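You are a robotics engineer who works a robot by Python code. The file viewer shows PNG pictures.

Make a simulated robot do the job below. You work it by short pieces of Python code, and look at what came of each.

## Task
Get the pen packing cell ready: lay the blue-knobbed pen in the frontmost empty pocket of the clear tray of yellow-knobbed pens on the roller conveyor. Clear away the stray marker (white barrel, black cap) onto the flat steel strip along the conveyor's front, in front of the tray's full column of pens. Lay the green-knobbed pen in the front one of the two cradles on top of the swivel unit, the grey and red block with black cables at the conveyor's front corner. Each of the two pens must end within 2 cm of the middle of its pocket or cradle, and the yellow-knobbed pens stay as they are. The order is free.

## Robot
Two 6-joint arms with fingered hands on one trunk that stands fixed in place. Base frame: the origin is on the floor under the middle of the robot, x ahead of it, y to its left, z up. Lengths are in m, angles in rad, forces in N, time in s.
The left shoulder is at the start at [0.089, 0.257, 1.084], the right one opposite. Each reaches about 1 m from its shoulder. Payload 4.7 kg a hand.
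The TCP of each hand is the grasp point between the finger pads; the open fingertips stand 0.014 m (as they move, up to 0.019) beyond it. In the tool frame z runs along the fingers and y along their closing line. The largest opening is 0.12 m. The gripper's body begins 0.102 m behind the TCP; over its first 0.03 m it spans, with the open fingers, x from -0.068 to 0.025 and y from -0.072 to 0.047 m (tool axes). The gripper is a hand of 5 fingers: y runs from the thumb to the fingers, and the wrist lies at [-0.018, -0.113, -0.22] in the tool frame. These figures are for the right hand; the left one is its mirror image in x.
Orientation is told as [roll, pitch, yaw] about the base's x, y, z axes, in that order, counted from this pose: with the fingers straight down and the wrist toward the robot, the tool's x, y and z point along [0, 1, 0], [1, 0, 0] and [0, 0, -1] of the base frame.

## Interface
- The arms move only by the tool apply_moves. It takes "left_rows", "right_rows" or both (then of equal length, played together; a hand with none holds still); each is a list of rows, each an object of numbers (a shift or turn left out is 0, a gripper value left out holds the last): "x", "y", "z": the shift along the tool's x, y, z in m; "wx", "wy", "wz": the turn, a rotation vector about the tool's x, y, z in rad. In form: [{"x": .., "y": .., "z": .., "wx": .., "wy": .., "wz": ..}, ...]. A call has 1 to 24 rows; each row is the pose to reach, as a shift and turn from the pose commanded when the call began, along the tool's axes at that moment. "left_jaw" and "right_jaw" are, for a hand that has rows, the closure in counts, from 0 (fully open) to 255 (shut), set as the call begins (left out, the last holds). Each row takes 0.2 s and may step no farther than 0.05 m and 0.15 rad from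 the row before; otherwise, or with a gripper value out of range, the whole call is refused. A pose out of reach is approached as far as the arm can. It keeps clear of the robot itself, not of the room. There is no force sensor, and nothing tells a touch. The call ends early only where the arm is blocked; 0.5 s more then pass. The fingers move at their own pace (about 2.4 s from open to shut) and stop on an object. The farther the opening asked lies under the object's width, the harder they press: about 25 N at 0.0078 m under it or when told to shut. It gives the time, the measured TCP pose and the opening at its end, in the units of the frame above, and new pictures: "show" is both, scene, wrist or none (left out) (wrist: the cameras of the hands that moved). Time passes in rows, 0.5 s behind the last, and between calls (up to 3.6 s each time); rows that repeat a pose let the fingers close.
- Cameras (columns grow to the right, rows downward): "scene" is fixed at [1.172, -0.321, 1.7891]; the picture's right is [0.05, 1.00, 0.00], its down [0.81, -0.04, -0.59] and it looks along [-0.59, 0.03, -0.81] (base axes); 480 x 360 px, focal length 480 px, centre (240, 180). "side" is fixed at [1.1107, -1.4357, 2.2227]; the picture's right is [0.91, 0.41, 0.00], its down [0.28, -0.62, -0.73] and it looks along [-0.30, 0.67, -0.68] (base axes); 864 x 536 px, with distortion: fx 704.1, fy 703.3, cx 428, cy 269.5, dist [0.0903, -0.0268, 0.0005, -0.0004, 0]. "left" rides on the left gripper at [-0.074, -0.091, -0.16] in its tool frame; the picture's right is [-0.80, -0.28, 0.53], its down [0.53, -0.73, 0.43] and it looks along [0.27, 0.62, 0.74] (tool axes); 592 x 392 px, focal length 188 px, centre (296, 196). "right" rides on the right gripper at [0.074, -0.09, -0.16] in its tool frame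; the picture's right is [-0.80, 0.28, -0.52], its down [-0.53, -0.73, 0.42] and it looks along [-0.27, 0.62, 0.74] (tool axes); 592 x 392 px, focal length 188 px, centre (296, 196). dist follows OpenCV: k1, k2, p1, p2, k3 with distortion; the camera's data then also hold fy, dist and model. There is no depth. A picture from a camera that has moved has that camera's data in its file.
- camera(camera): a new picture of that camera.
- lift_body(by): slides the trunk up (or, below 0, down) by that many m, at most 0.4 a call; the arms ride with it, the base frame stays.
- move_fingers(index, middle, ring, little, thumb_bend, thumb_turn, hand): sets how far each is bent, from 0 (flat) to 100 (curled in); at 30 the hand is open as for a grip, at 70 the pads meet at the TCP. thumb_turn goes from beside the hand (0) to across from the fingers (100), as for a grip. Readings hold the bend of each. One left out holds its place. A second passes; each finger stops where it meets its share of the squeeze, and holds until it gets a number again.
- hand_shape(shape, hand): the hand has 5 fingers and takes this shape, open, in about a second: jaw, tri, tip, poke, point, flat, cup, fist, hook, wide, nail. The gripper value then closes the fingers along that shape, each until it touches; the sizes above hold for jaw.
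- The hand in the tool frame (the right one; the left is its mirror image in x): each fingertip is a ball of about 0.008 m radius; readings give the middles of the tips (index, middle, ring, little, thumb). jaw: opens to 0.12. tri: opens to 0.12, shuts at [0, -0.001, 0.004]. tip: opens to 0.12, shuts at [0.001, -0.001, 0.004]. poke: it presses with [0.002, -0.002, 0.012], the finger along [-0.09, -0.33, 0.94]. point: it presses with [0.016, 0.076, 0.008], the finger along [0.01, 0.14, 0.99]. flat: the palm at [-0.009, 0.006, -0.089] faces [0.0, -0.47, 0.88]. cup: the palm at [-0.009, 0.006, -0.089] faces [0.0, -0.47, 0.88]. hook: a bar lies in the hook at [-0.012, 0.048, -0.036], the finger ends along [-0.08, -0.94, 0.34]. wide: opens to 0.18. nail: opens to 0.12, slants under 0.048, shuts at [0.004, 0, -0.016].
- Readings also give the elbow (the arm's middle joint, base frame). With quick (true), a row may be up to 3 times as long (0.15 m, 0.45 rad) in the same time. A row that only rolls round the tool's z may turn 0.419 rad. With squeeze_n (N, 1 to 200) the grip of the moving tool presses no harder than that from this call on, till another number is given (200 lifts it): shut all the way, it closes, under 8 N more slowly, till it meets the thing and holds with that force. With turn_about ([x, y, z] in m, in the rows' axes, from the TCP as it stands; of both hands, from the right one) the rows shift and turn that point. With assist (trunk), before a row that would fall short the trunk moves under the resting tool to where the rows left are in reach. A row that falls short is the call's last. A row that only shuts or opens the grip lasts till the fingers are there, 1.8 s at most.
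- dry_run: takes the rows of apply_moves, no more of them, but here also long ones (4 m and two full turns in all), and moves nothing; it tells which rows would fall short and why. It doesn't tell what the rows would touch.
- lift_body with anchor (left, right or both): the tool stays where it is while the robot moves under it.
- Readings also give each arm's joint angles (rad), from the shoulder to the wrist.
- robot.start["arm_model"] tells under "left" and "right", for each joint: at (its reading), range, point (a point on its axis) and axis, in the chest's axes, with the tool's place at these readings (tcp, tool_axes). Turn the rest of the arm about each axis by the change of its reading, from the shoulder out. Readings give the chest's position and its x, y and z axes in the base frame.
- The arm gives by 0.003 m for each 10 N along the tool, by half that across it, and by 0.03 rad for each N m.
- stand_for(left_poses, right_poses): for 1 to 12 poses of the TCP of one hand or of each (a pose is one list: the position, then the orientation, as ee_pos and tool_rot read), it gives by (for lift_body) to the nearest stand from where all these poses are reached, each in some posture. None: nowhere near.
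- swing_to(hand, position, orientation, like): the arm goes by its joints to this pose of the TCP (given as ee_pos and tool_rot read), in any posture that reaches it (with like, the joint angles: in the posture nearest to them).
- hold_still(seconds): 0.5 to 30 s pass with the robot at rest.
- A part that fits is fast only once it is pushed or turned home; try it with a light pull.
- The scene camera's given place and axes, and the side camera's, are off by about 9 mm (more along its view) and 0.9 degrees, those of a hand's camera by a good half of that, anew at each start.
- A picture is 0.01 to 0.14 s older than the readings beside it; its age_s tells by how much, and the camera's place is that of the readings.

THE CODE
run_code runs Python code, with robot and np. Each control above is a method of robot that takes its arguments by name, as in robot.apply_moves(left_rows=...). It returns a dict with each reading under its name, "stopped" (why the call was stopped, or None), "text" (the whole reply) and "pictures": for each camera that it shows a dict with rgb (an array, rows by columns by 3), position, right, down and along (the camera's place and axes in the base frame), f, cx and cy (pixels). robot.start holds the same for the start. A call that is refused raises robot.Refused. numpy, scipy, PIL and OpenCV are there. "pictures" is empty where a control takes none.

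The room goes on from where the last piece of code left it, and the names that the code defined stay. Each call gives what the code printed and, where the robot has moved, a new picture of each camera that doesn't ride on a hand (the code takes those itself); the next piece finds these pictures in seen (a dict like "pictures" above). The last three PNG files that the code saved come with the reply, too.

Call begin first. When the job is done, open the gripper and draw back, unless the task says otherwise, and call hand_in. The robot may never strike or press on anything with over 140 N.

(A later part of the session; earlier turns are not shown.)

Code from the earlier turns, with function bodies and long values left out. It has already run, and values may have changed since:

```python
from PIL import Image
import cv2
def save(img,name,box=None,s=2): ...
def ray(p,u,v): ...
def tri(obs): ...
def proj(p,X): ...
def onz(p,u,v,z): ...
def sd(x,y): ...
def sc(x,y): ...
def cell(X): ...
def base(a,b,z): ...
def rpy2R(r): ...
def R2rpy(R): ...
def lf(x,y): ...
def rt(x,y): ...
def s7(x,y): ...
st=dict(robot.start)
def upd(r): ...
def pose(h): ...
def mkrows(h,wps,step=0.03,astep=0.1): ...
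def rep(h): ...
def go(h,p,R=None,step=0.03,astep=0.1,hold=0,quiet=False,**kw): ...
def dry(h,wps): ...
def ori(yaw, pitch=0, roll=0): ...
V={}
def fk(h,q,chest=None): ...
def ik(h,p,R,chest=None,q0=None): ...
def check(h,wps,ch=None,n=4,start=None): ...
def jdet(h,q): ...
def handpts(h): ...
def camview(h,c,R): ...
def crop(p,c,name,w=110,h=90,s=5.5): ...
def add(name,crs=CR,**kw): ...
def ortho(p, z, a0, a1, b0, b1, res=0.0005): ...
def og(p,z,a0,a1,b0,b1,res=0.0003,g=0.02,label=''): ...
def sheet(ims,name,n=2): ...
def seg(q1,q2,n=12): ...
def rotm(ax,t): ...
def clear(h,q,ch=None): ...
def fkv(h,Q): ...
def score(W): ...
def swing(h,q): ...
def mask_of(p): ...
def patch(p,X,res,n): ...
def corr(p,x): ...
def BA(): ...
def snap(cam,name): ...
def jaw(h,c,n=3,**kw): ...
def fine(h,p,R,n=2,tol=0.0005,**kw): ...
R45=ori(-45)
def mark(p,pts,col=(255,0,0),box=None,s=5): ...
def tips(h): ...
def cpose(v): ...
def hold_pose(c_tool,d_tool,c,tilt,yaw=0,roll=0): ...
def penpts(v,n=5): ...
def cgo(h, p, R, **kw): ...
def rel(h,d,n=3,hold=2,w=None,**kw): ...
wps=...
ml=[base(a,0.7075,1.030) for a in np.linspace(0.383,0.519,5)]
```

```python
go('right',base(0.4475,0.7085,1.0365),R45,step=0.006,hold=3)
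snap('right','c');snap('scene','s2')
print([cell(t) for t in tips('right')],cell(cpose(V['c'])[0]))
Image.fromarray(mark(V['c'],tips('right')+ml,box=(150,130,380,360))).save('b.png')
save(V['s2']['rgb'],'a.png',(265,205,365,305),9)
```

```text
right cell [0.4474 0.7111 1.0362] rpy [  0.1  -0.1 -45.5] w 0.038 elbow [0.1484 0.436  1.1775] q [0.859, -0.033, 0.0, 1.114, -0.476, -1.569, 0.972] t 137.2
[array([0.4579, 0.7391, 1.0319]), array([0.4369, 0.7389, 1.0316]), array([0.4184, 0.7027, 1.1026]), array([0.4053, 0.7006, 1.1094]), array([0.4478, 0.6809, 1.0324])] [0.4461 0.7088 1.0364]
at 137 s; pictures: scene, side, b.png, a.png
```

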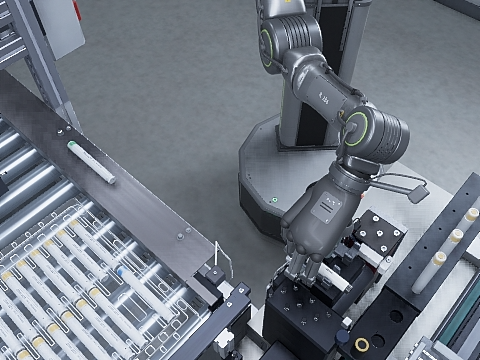

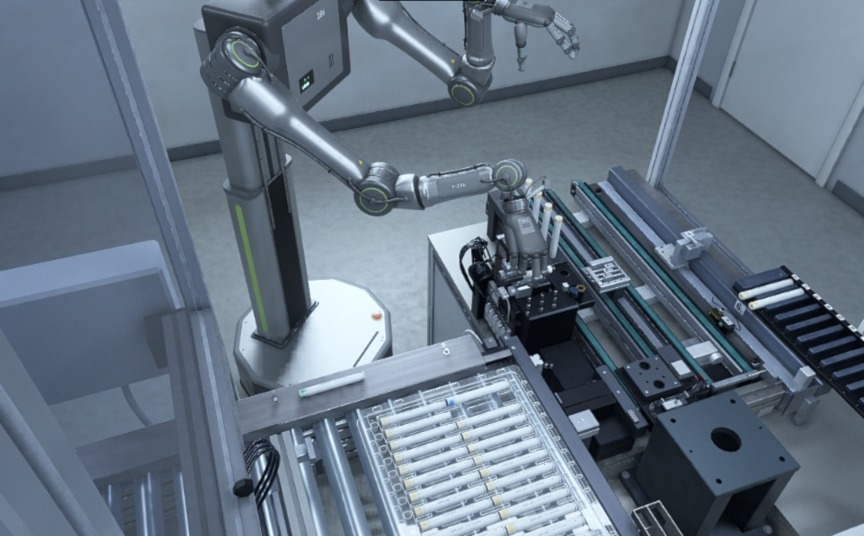

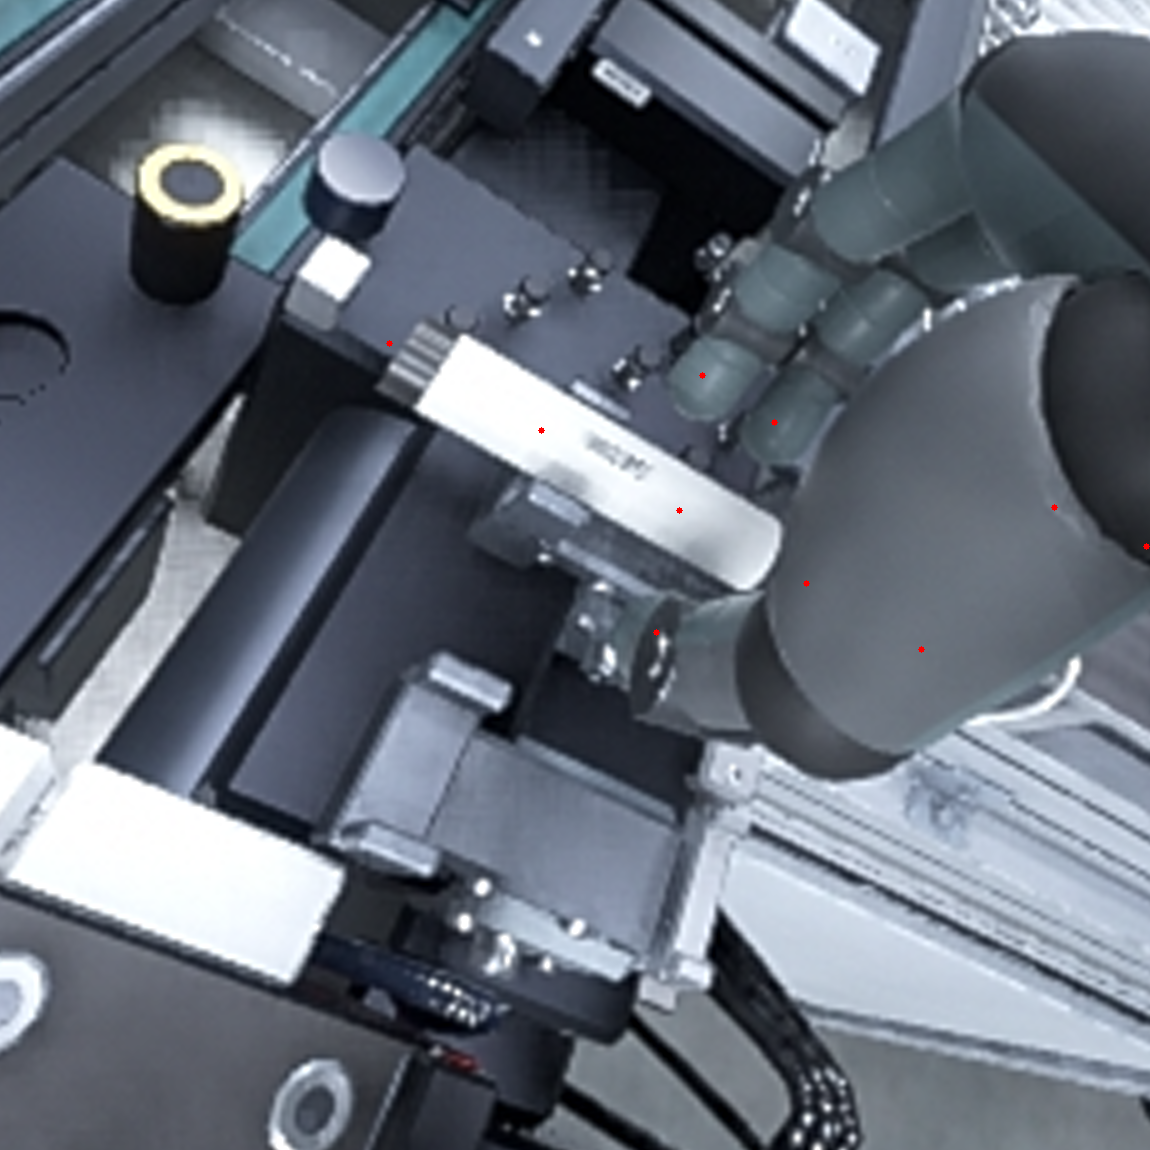

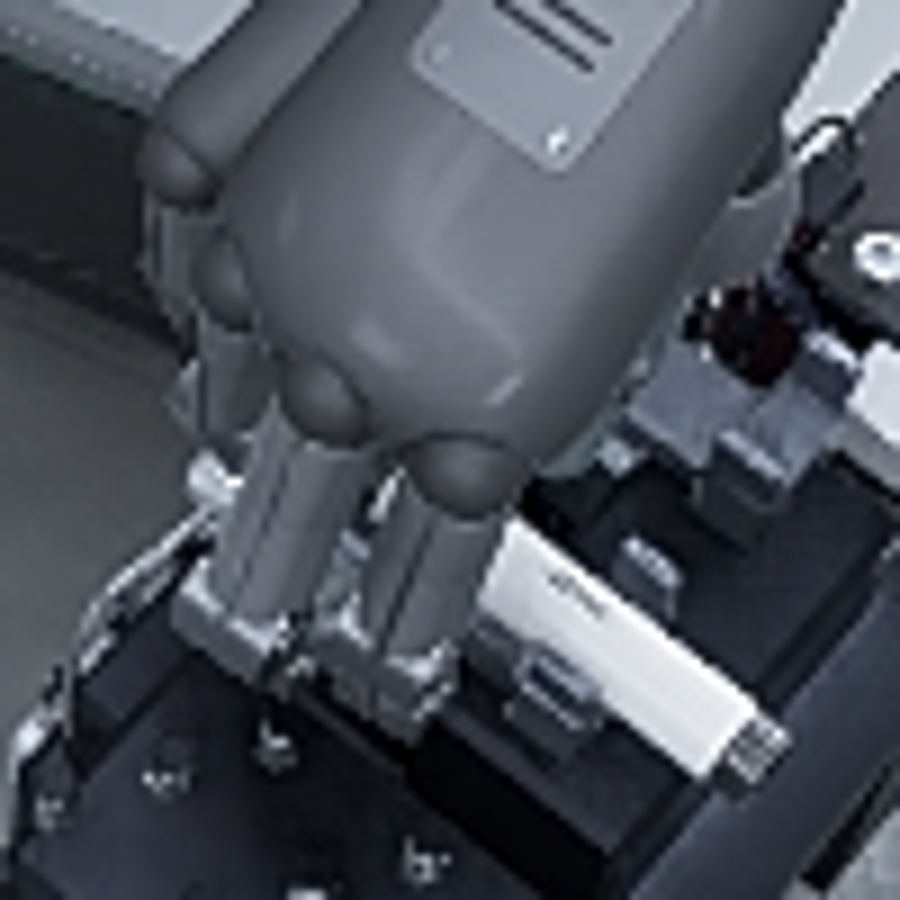

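```python
jaw('right',255,10,squeeze_n=7)
snap('right','m0')
print([cell(t) for t in tips('right')],cell(cpose(V['m0'])[0]),cell(pose('right')[0]))
i1=mark(V['m0'],ml,box=(190,150,340,290))
if 0.011<st['right_gripper_width']<0.021:
    rel('right',(0,0,0.03),n=6)
snap('right','m1');print(st['right_fingertips'])
i2=mark(V['m1'],[],box=(190,150,340,290))
sheet([i1,i2],'a.png')
save(snap('scene','s2')['rgb'],'b.png',(265,205,365,305),9)
```

```text
jaw 255 w 0.0104 bend [66.0, 66.0, 100.0, 100.0, 66.0, 100.0] tips [[0.0099, 0.0126, 0.0054], [-0.0108, 0.0141, 0.0047], [-0.0303, -0.0054, -0.0776], [-0.0442, -0.0074, -0.0834], [0.0002, -0.0157, 0.0037]]
[array([0.4572, 0.7238, 1.0308]), array([0.4365, 0.7252, 1.0315]), array([0.417 , 0.7054, 1.1138]), array([0.4032, 0.7033, 1.1195]), array([0.4477, 0.6954, 1.0325])] [0.4461 0.7087 1.0365] [0.4474 0.7111 1.0362]
[[0.0099, 0.0126, 0.0054], [-0.0108, 0.0141, 0.0047], [-0.0303, -0.0054, -0.0776], [-0.0442, -0.0074, -0.0834], [0.0002, -0.0157, 0.0037]]
at 140 s; pictures: scene, side, a.png, b.png
```

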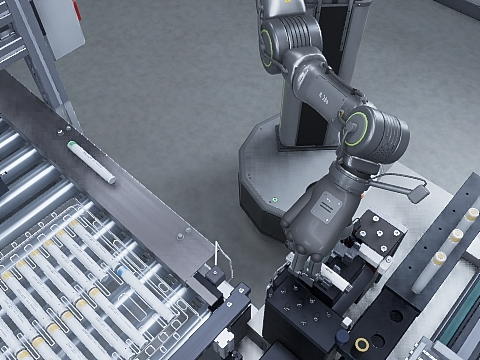

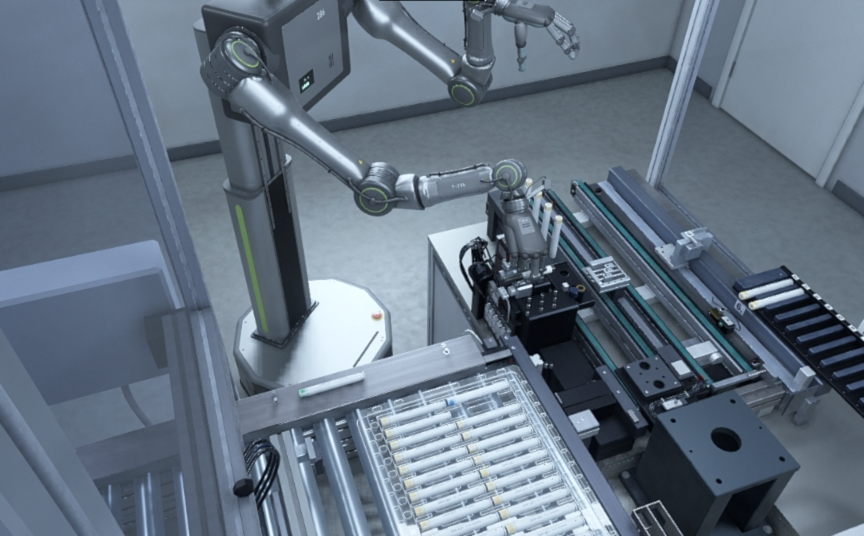

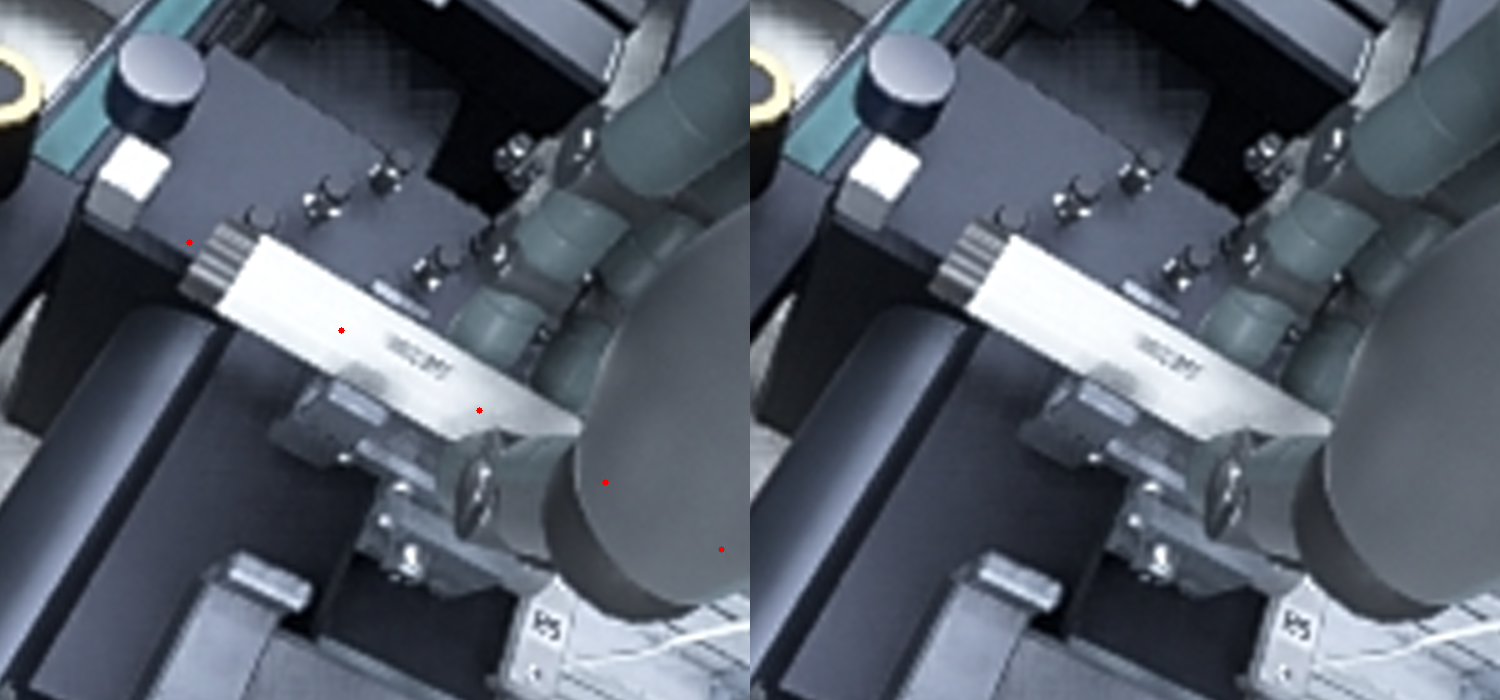

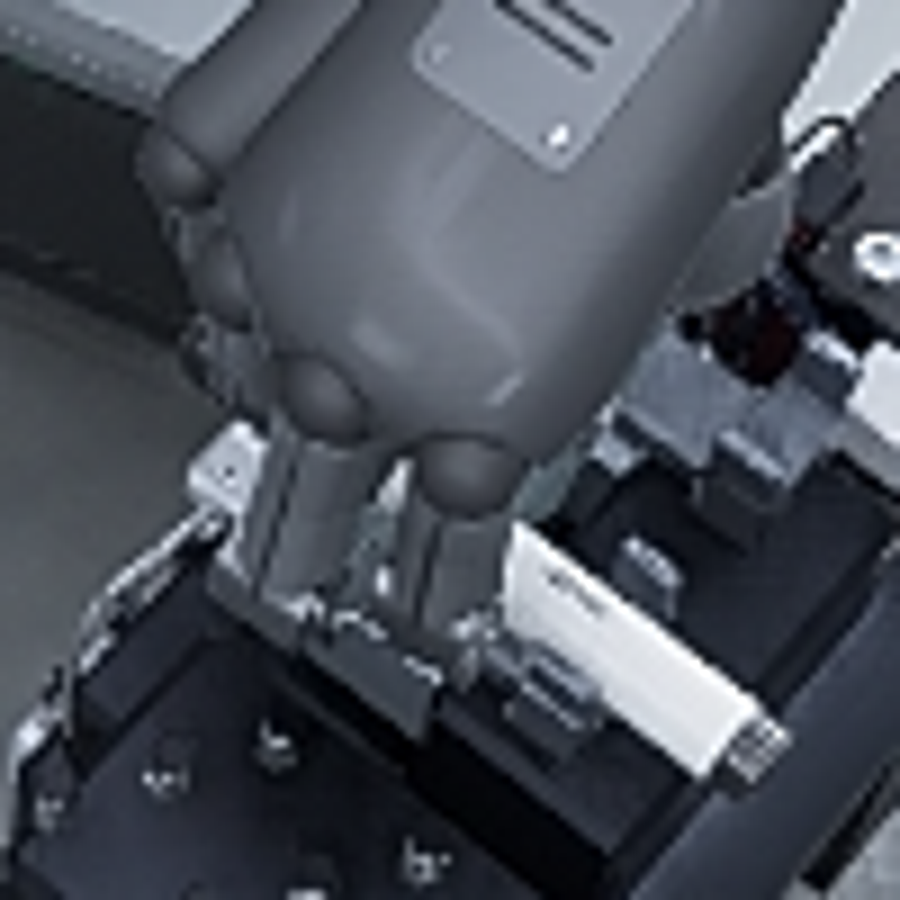

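```python
rel('right',(0,0,0.007),n=3,hold=5)
snap('right','m1');print(st['right_fingertips'],cell(cpose(V['m1'])[0]))
i2=mark(V['m1'],[],box=(190,150,340,290))
sheet([i1,i2],'a.png')
```

```text
right cell [0.4466 0.7087 1.0435] rpy [  0.1  -0.1 -45.4] w 0.0104 elbow [0.1474 0.4355 1.1792] q [0.86, -0.031, 0.0, 1.127, -0.476, -1.585, 0.963] t 141.9
[[0.0093, 0.0142, 0.005], [-0.0108, 0.0141, 0.0047], [-0.0303, -0.0054, -0.0776], [-0.0442, -0.0074, -0.0834], [0.0002, -0.0157, 0.0037]] [0.4471 0.7098 1.0444]
at 142 s; pictures: scene, side, a.png
```

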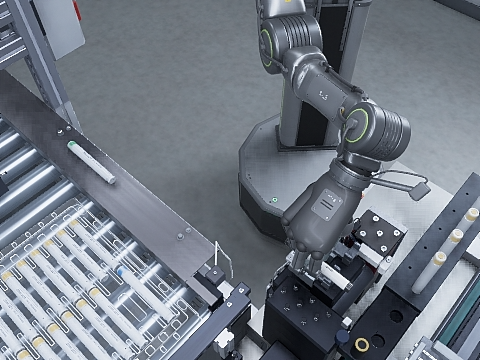

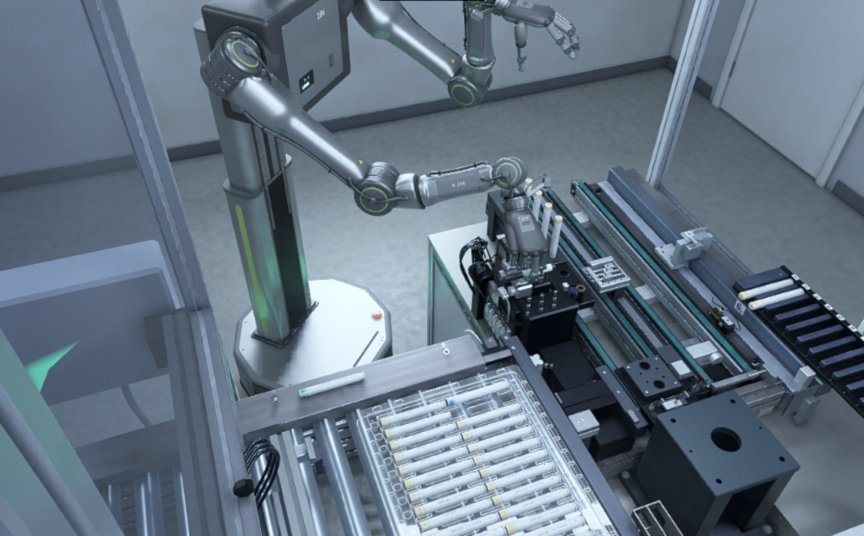

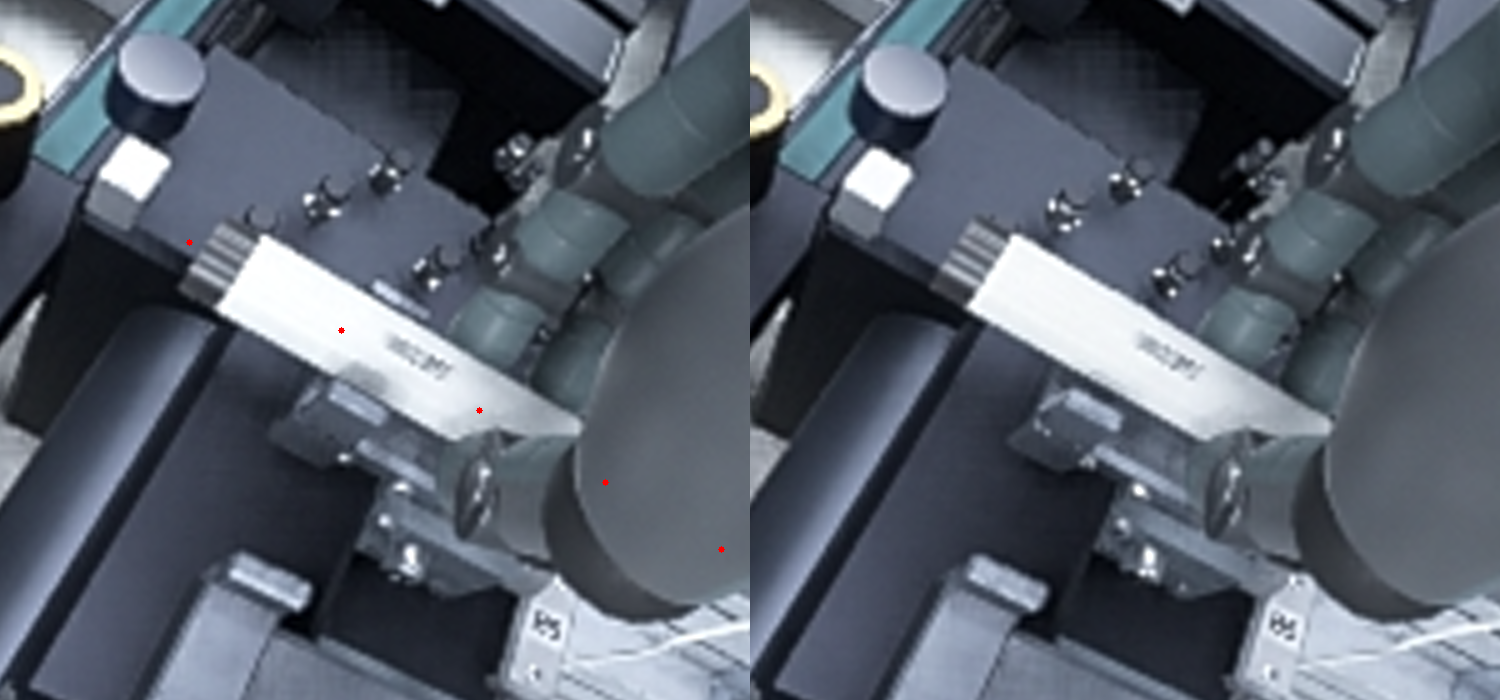

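```python
ct=np.array([0.0043,-0.001,0.0054]);dt=np.array([1,-0.006,0])
rel('right',(0,0,0.03),n=4,hold=0)
go('right',base(0.44,0.81,1.075),R45,step=0.015)
go('right',base(0.25,0.82,1.06),R45,step=0.02)
p,R=hold_pose(ct,dt,(0.077,0.816,0.99),0)
go('right',p,R,step=0.02,hold=3)
p,R=hold_pose(ct,dt,(0.077,0.816,0.964),0)
go('right',p,R,step=0.006,hold=3)
snap('right','m2');print(st['right_fingertips'],cell(cpose(V['m2'])[0]))
sheet([i1,mark(V['m2'],[],box=(190,150,340,290))],'a.png')
snap('scene','s2');snap('side','d2')
sheet([og(V[v],0.964,-0.06,0.22,0.75,0.88,res=0.00038,g=0.02,label=v) for v in('m2','s2','d2')],'b.png',2)
```

```text
right cell [0.4479 0.7101 1.0736] rpy [  0.1  -0.1 -45.4] w 0.0111 elbow [0.1532 0.4402 1.1875] q [0.888, -0.023, 0.0, 1.173, -0.466, -1.649, 0.935] t 143.2
right cell [0.4402 0.8075 1.0747] rpy [ -0.1   0.1 -44.9] w 0.0108 elbow [0.1522 0.5078 1.2478] q [1.026, 0.131, 0.0, 0.841, -0.316, -1.447, 0.953] t 146.0
right cell [0.2479 0.8218 1.0584] rpy [  0.1  -0.1 -44.9] w 0.0114 elbow [-0.0063  0.5245  1.1435] q [0.641, 0.342, 0.0, 1.494, -0.131, -1.681, 0.792] t 148.7
right cell [0.0749 0.8164 0.9986] rpy [  0.    0.1 -45.4] w 0.0114 elbow [-0.1892  0.511   1.111 ] q [0.295, 0.59, 0.0, 1.738, 0.112, -1.59, 0.867] t 152.1
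right cell [0.072  0.8163 0.9695] rpy [  0.    0.1 -45.4] w 0.0114 elbow [-0.19    0.4996  1.1016] q [0.272, 0.56, 0.0, 1.693, 0.082, -1.522, 0.862] t 153.7
[[0.0091, 0.0133, 0.0057], [-0.0102, 0.0141, 0.0052], [-0.0303, -0.0054, -0.0776], [-0.0442, -0.0074, -0.0834], [0.0002, -0.0157, 0.0037]] [0.0722 0.8168 0.9696]
at 154 s; pictures: scene, side, a.png, b.png
```

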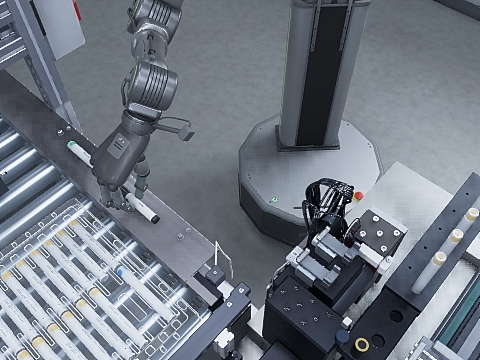

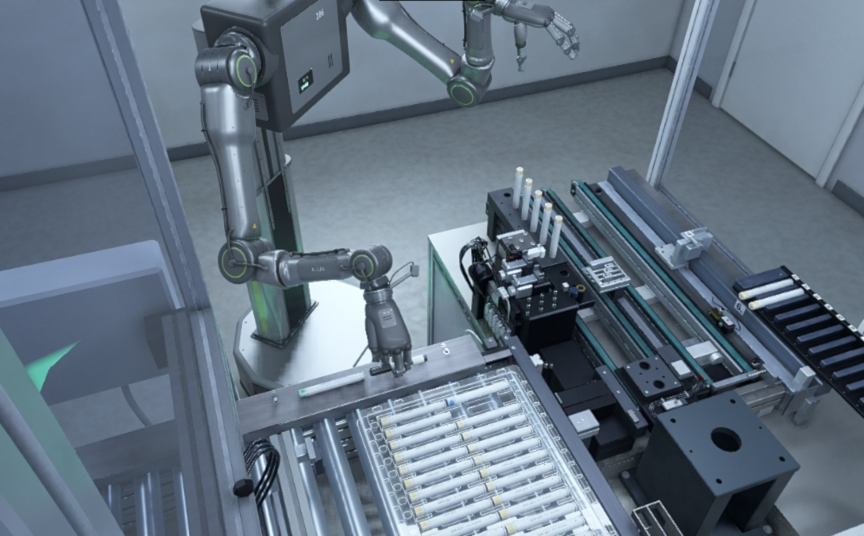

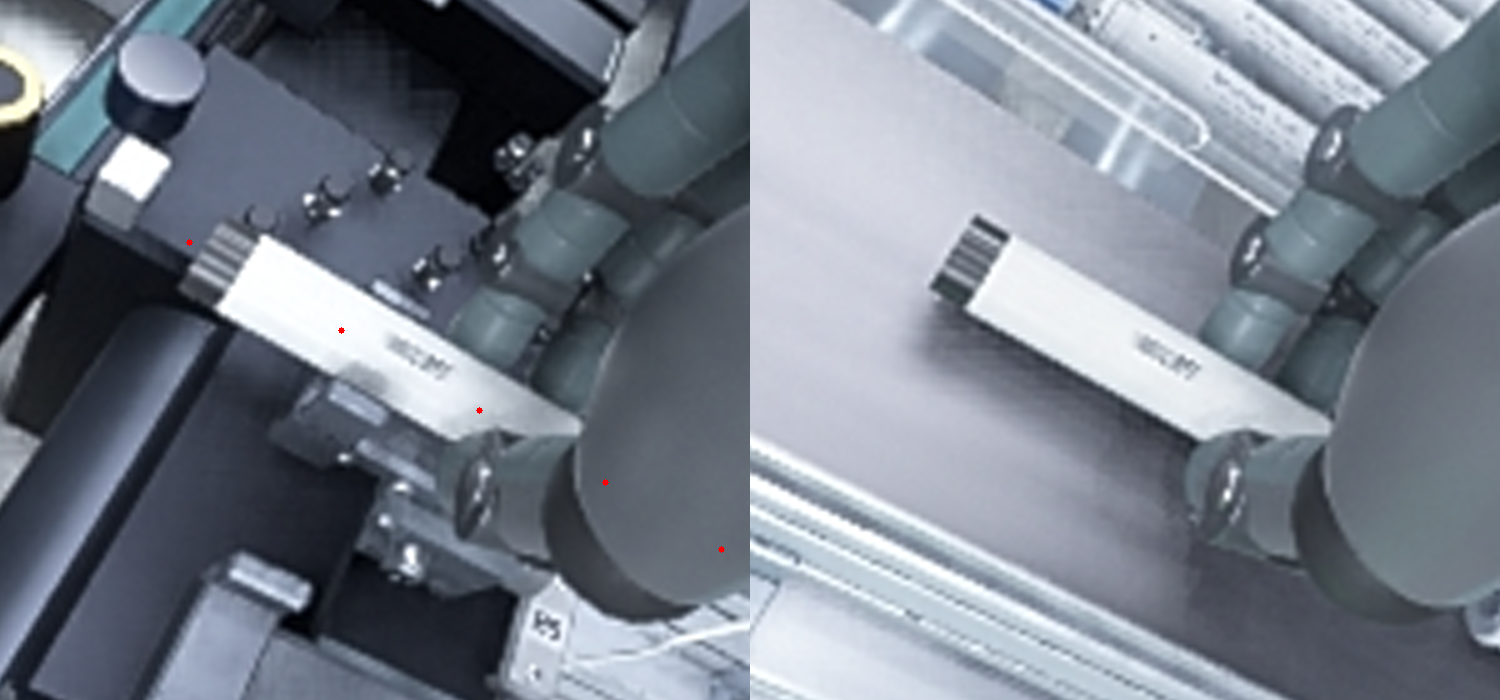

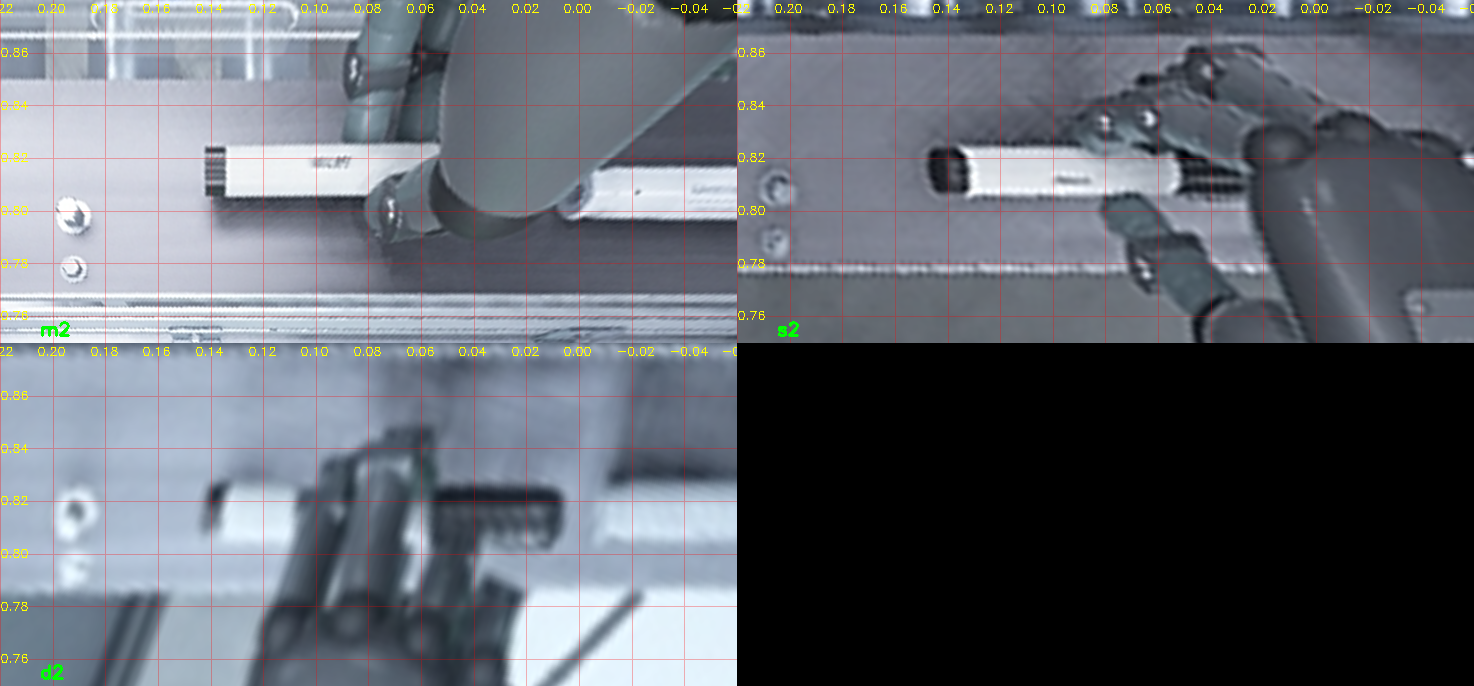

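```python
def shift(v0,v1,box):
    g=lambda v:cv2.resize(cv2.cvtColor(np.ascontiguousarray(V[v]['rgb']),cv2.COLOR_RGB2GRAY).astype(np.float32),None,fx=5,fy=5,interpolation=cv2.INTER_CUBIC)
    x0,y0,x1,y1=[5*k for k in box];T=g(v0)[y0:y1,x0:x1];I=g(v1)[y0-25:y1+25,x0-25:x1+25]
    m=cv2.matchTemplate(I,T,cv2.TM_CCOEFF_NORMED);_,mx,_,l=cv2.minMaxLoc(m);return (l[0]-25)/5,(l[1]-25)/5,round(mx,2)
for i,dz in enumerate((0.006,0.002,0.0015)):
    rel('right',(0.001 if i==0 else 0,0,-dz),n=3 if i==0 else 2,hold=2)
    snap('right','m3');print(cell(cpose(V['m3'])[0]),shift('m2','m3',(228,194,246,212)),shift('m2','m3',(266,215,283,228)),st['right_fingertips'][0],st['right_fingertips'][4])
sheet([mark(V['m2'],[],box=(190,150,340,290)),mark(V['m3'],[],box=(190,150,340,290))],'a.png')
```

```text
right cell [0.074  0.8173 0.9617] rpy [  0.    0.1 -45.4] w 0.01 elbow [-0.1876  0.4948  1.099 ] q [0.271, 0.552, 0.0, 1.676, 0.073, -1.503, 0.86] t 154.8
[0.0732 0.8164 0.962 ] (-0.2, 0.6, 0.99) (-0.4, 0.4, 0.97) [0.0115, 0.0124, 0.0043] [0.0002, -0.0157, 0.0037]
right cell [0.0738 0.8172 0.96  ] rpy [  0.    0.1 -45.4] w 0.01 elbow [-0.1876  0.4948  1.099 ] q [0.271, 0.55, 0.0, 1.674, 0.072, -1.499, 0.86] t 155.7
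[0.0736 0.8171 0.962 ] (0.2, 0.4, 0.99) (0.6, 0.8, 0.96) [0.0115, 0.0124, 0.0043] [0.0002, -0.0157, 0.0037]
right cell [0.0736 0.8168 0.9598] rpy [  0.    0.  -45.4] w 0.0104 elbow [-0.1876  0.4948  1.099 ] q [0.269, 0.55, 0.0, 1.674, 0.072, -1.497, 0.862] t 156.7
[0.0734 0.8168 0.9618] (0.2, 0.2, 1.0) (0.0, 0.2, 0.97) [0.0115, 0.0124, 0.0043] [0.0002, -0.0157, 0.0037]
at 157 s; pictures: scene, side, a.png
```

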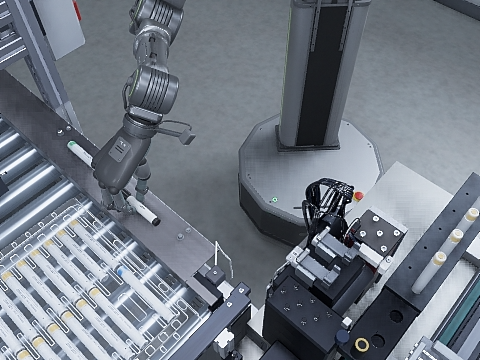

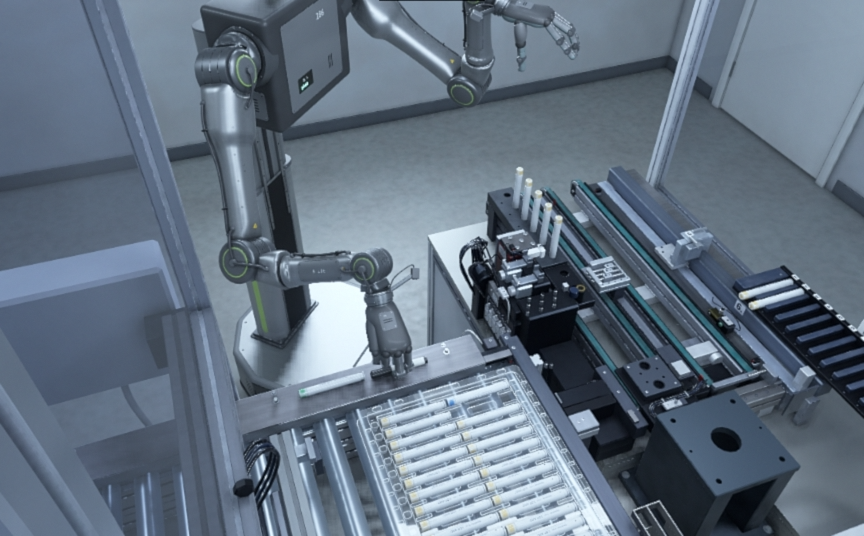

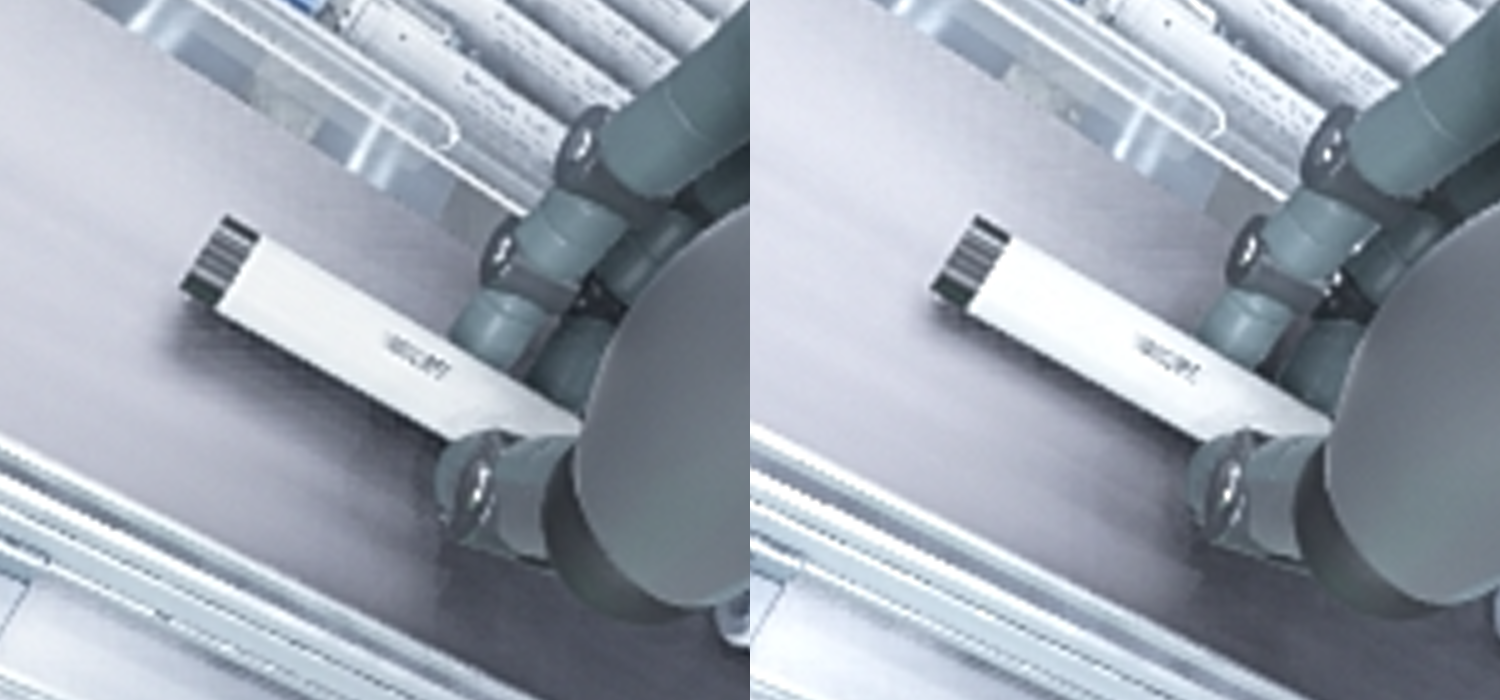

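```python
rel('right',(0,0,0.002),n=2,hold=2)
jaw('right',214,5)
snap('right','m4');upd(robot.hold_still(seconds=1.5));snap('right','m5')
print(shift('m3','m4',(228,194,246,212)),shift('m4','m5',(228,194,246,212)));rep('right')
sheet([mark(V['m4'],[],box=(190,150,340,290)),mark(V['m5'],[],box=(190,150,340,290))],'a.png')
```

```text
right cell [0.0724 0.8171 0.9593] rpy [  0.    0.2 -45.4] w 0.0108 elbow [-0.189   0.4946  1.0974] q [0.269, 0.552, 0.0, 1.674, 0.073, -1.501, 0.86] t 157.6
jaw 214 w 0.0182 bend [64.0, 64.0, 95.0, 96.0, 64.0, 100.0] tips [[0.0115, 0.0174, 0.0059], [-0.0108, 0.0181, 0.0049], [-0.03, -0.0085, -0.0661], [-0.0429, -0.0103, -0.0731], [0.0008, -0.0191, 0.0039]]
(0.4, -0.8, 0.99) (0.0, 0.0, 1.0)
right cell [0.0725 0.8173 0.9594] rpy [  0.    0.1 -45.4] w 0.0182 elbow [-0.1898  0.4975  1.102 ] q [0.269, 0.552, 0.0, 1.674, 0.073, -1.499, 0.86] t 161.1
at 161 s; pictures: scene, side, a.png
```

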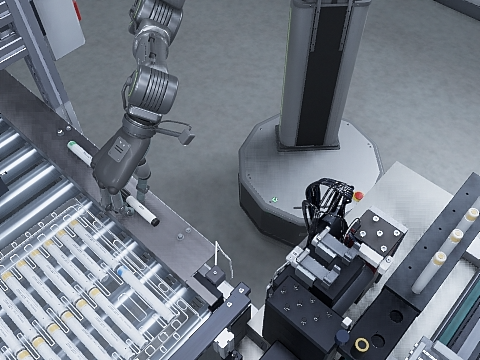

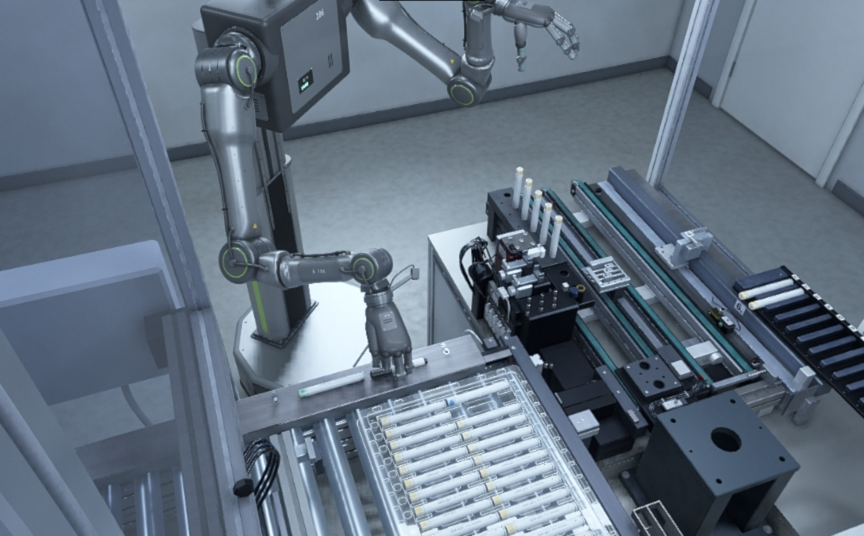

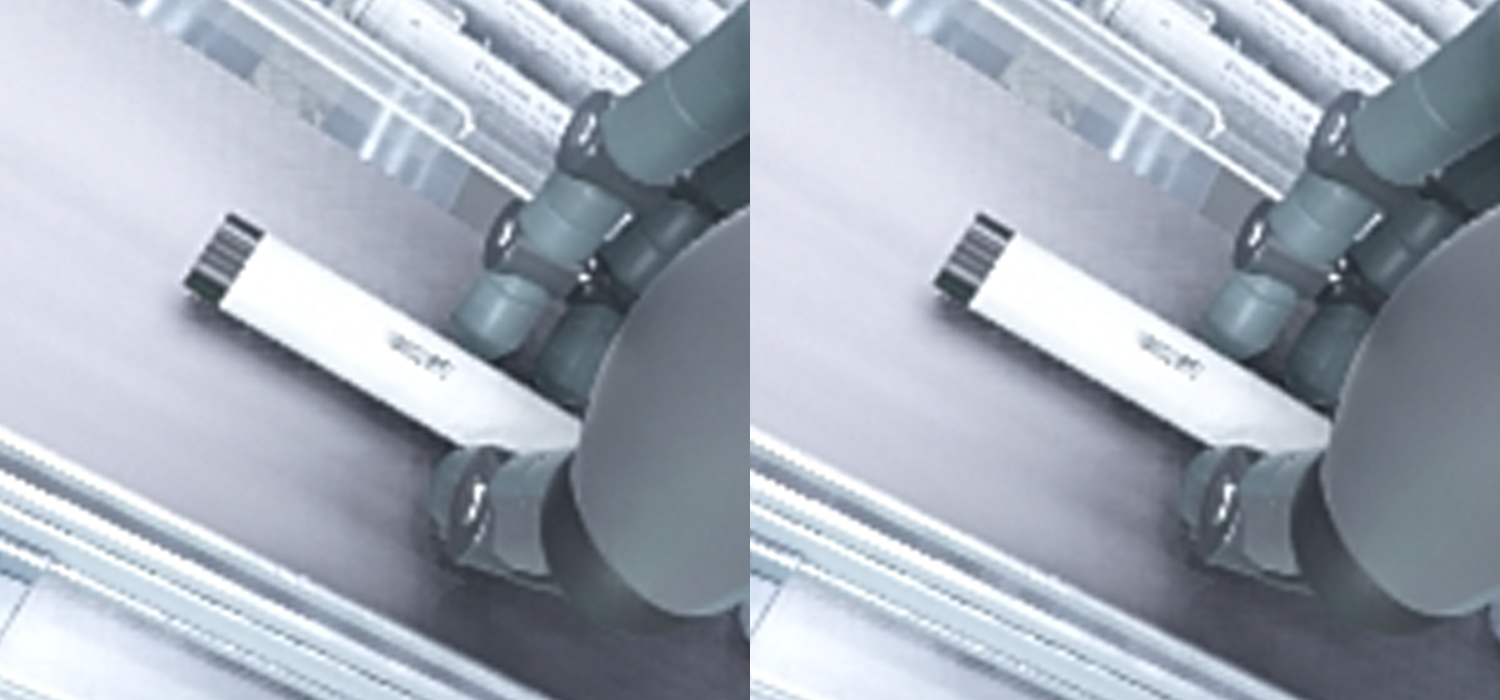

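```python
jaw('right',188,5)
snap('right','m4');upd(robot.hold_still(seconds=1.0));snap('right','m6')
s1=shift('m5','m4',(228,194,246,212));s2=shift('m4','m6',(228,194,246,212));print(s1,s2)
if abs(s2[0])+abs(s2[1])<0.5:
    rel('right',(0,0,0.04),n=10,hold=2)
snap('right','c');snap('scene','s2');snap('side','d2')
sheet([og(V[v],0.955,-0.18,0.22,0.75,0.88,res=0.00038,g=0.02,label=v) for v in('c','s2','d2')],'b.png',1)
```

```text
jaw 188 w 0.0288 bend [59.0, 60.0, 95.0, 96.0, 61.0, 100.0] tips [[0.0117, 0.0234, 0.005], [-0.0109, 0.0243, 0.0044], [-0.03, -0.0085, -0.0661], [-0.0429, -0.0103, -0.0731], [0.0003, -0.025, 0.0042]]
(0.0, 0.0, 1.0) (0.0, 0.0, 1.0)
right cell [0.0739 0.8164 1.001 ] rpy [  0.    0.1 -45.4] w 0.0288 elbow [-0.1911  0.5122  1.1137] q [0.297, 0.595, 0.0, 1.745, 0.117, -1.599, 0.869] t 166.3
at 166 s; pictures: scene, side, b.png
```

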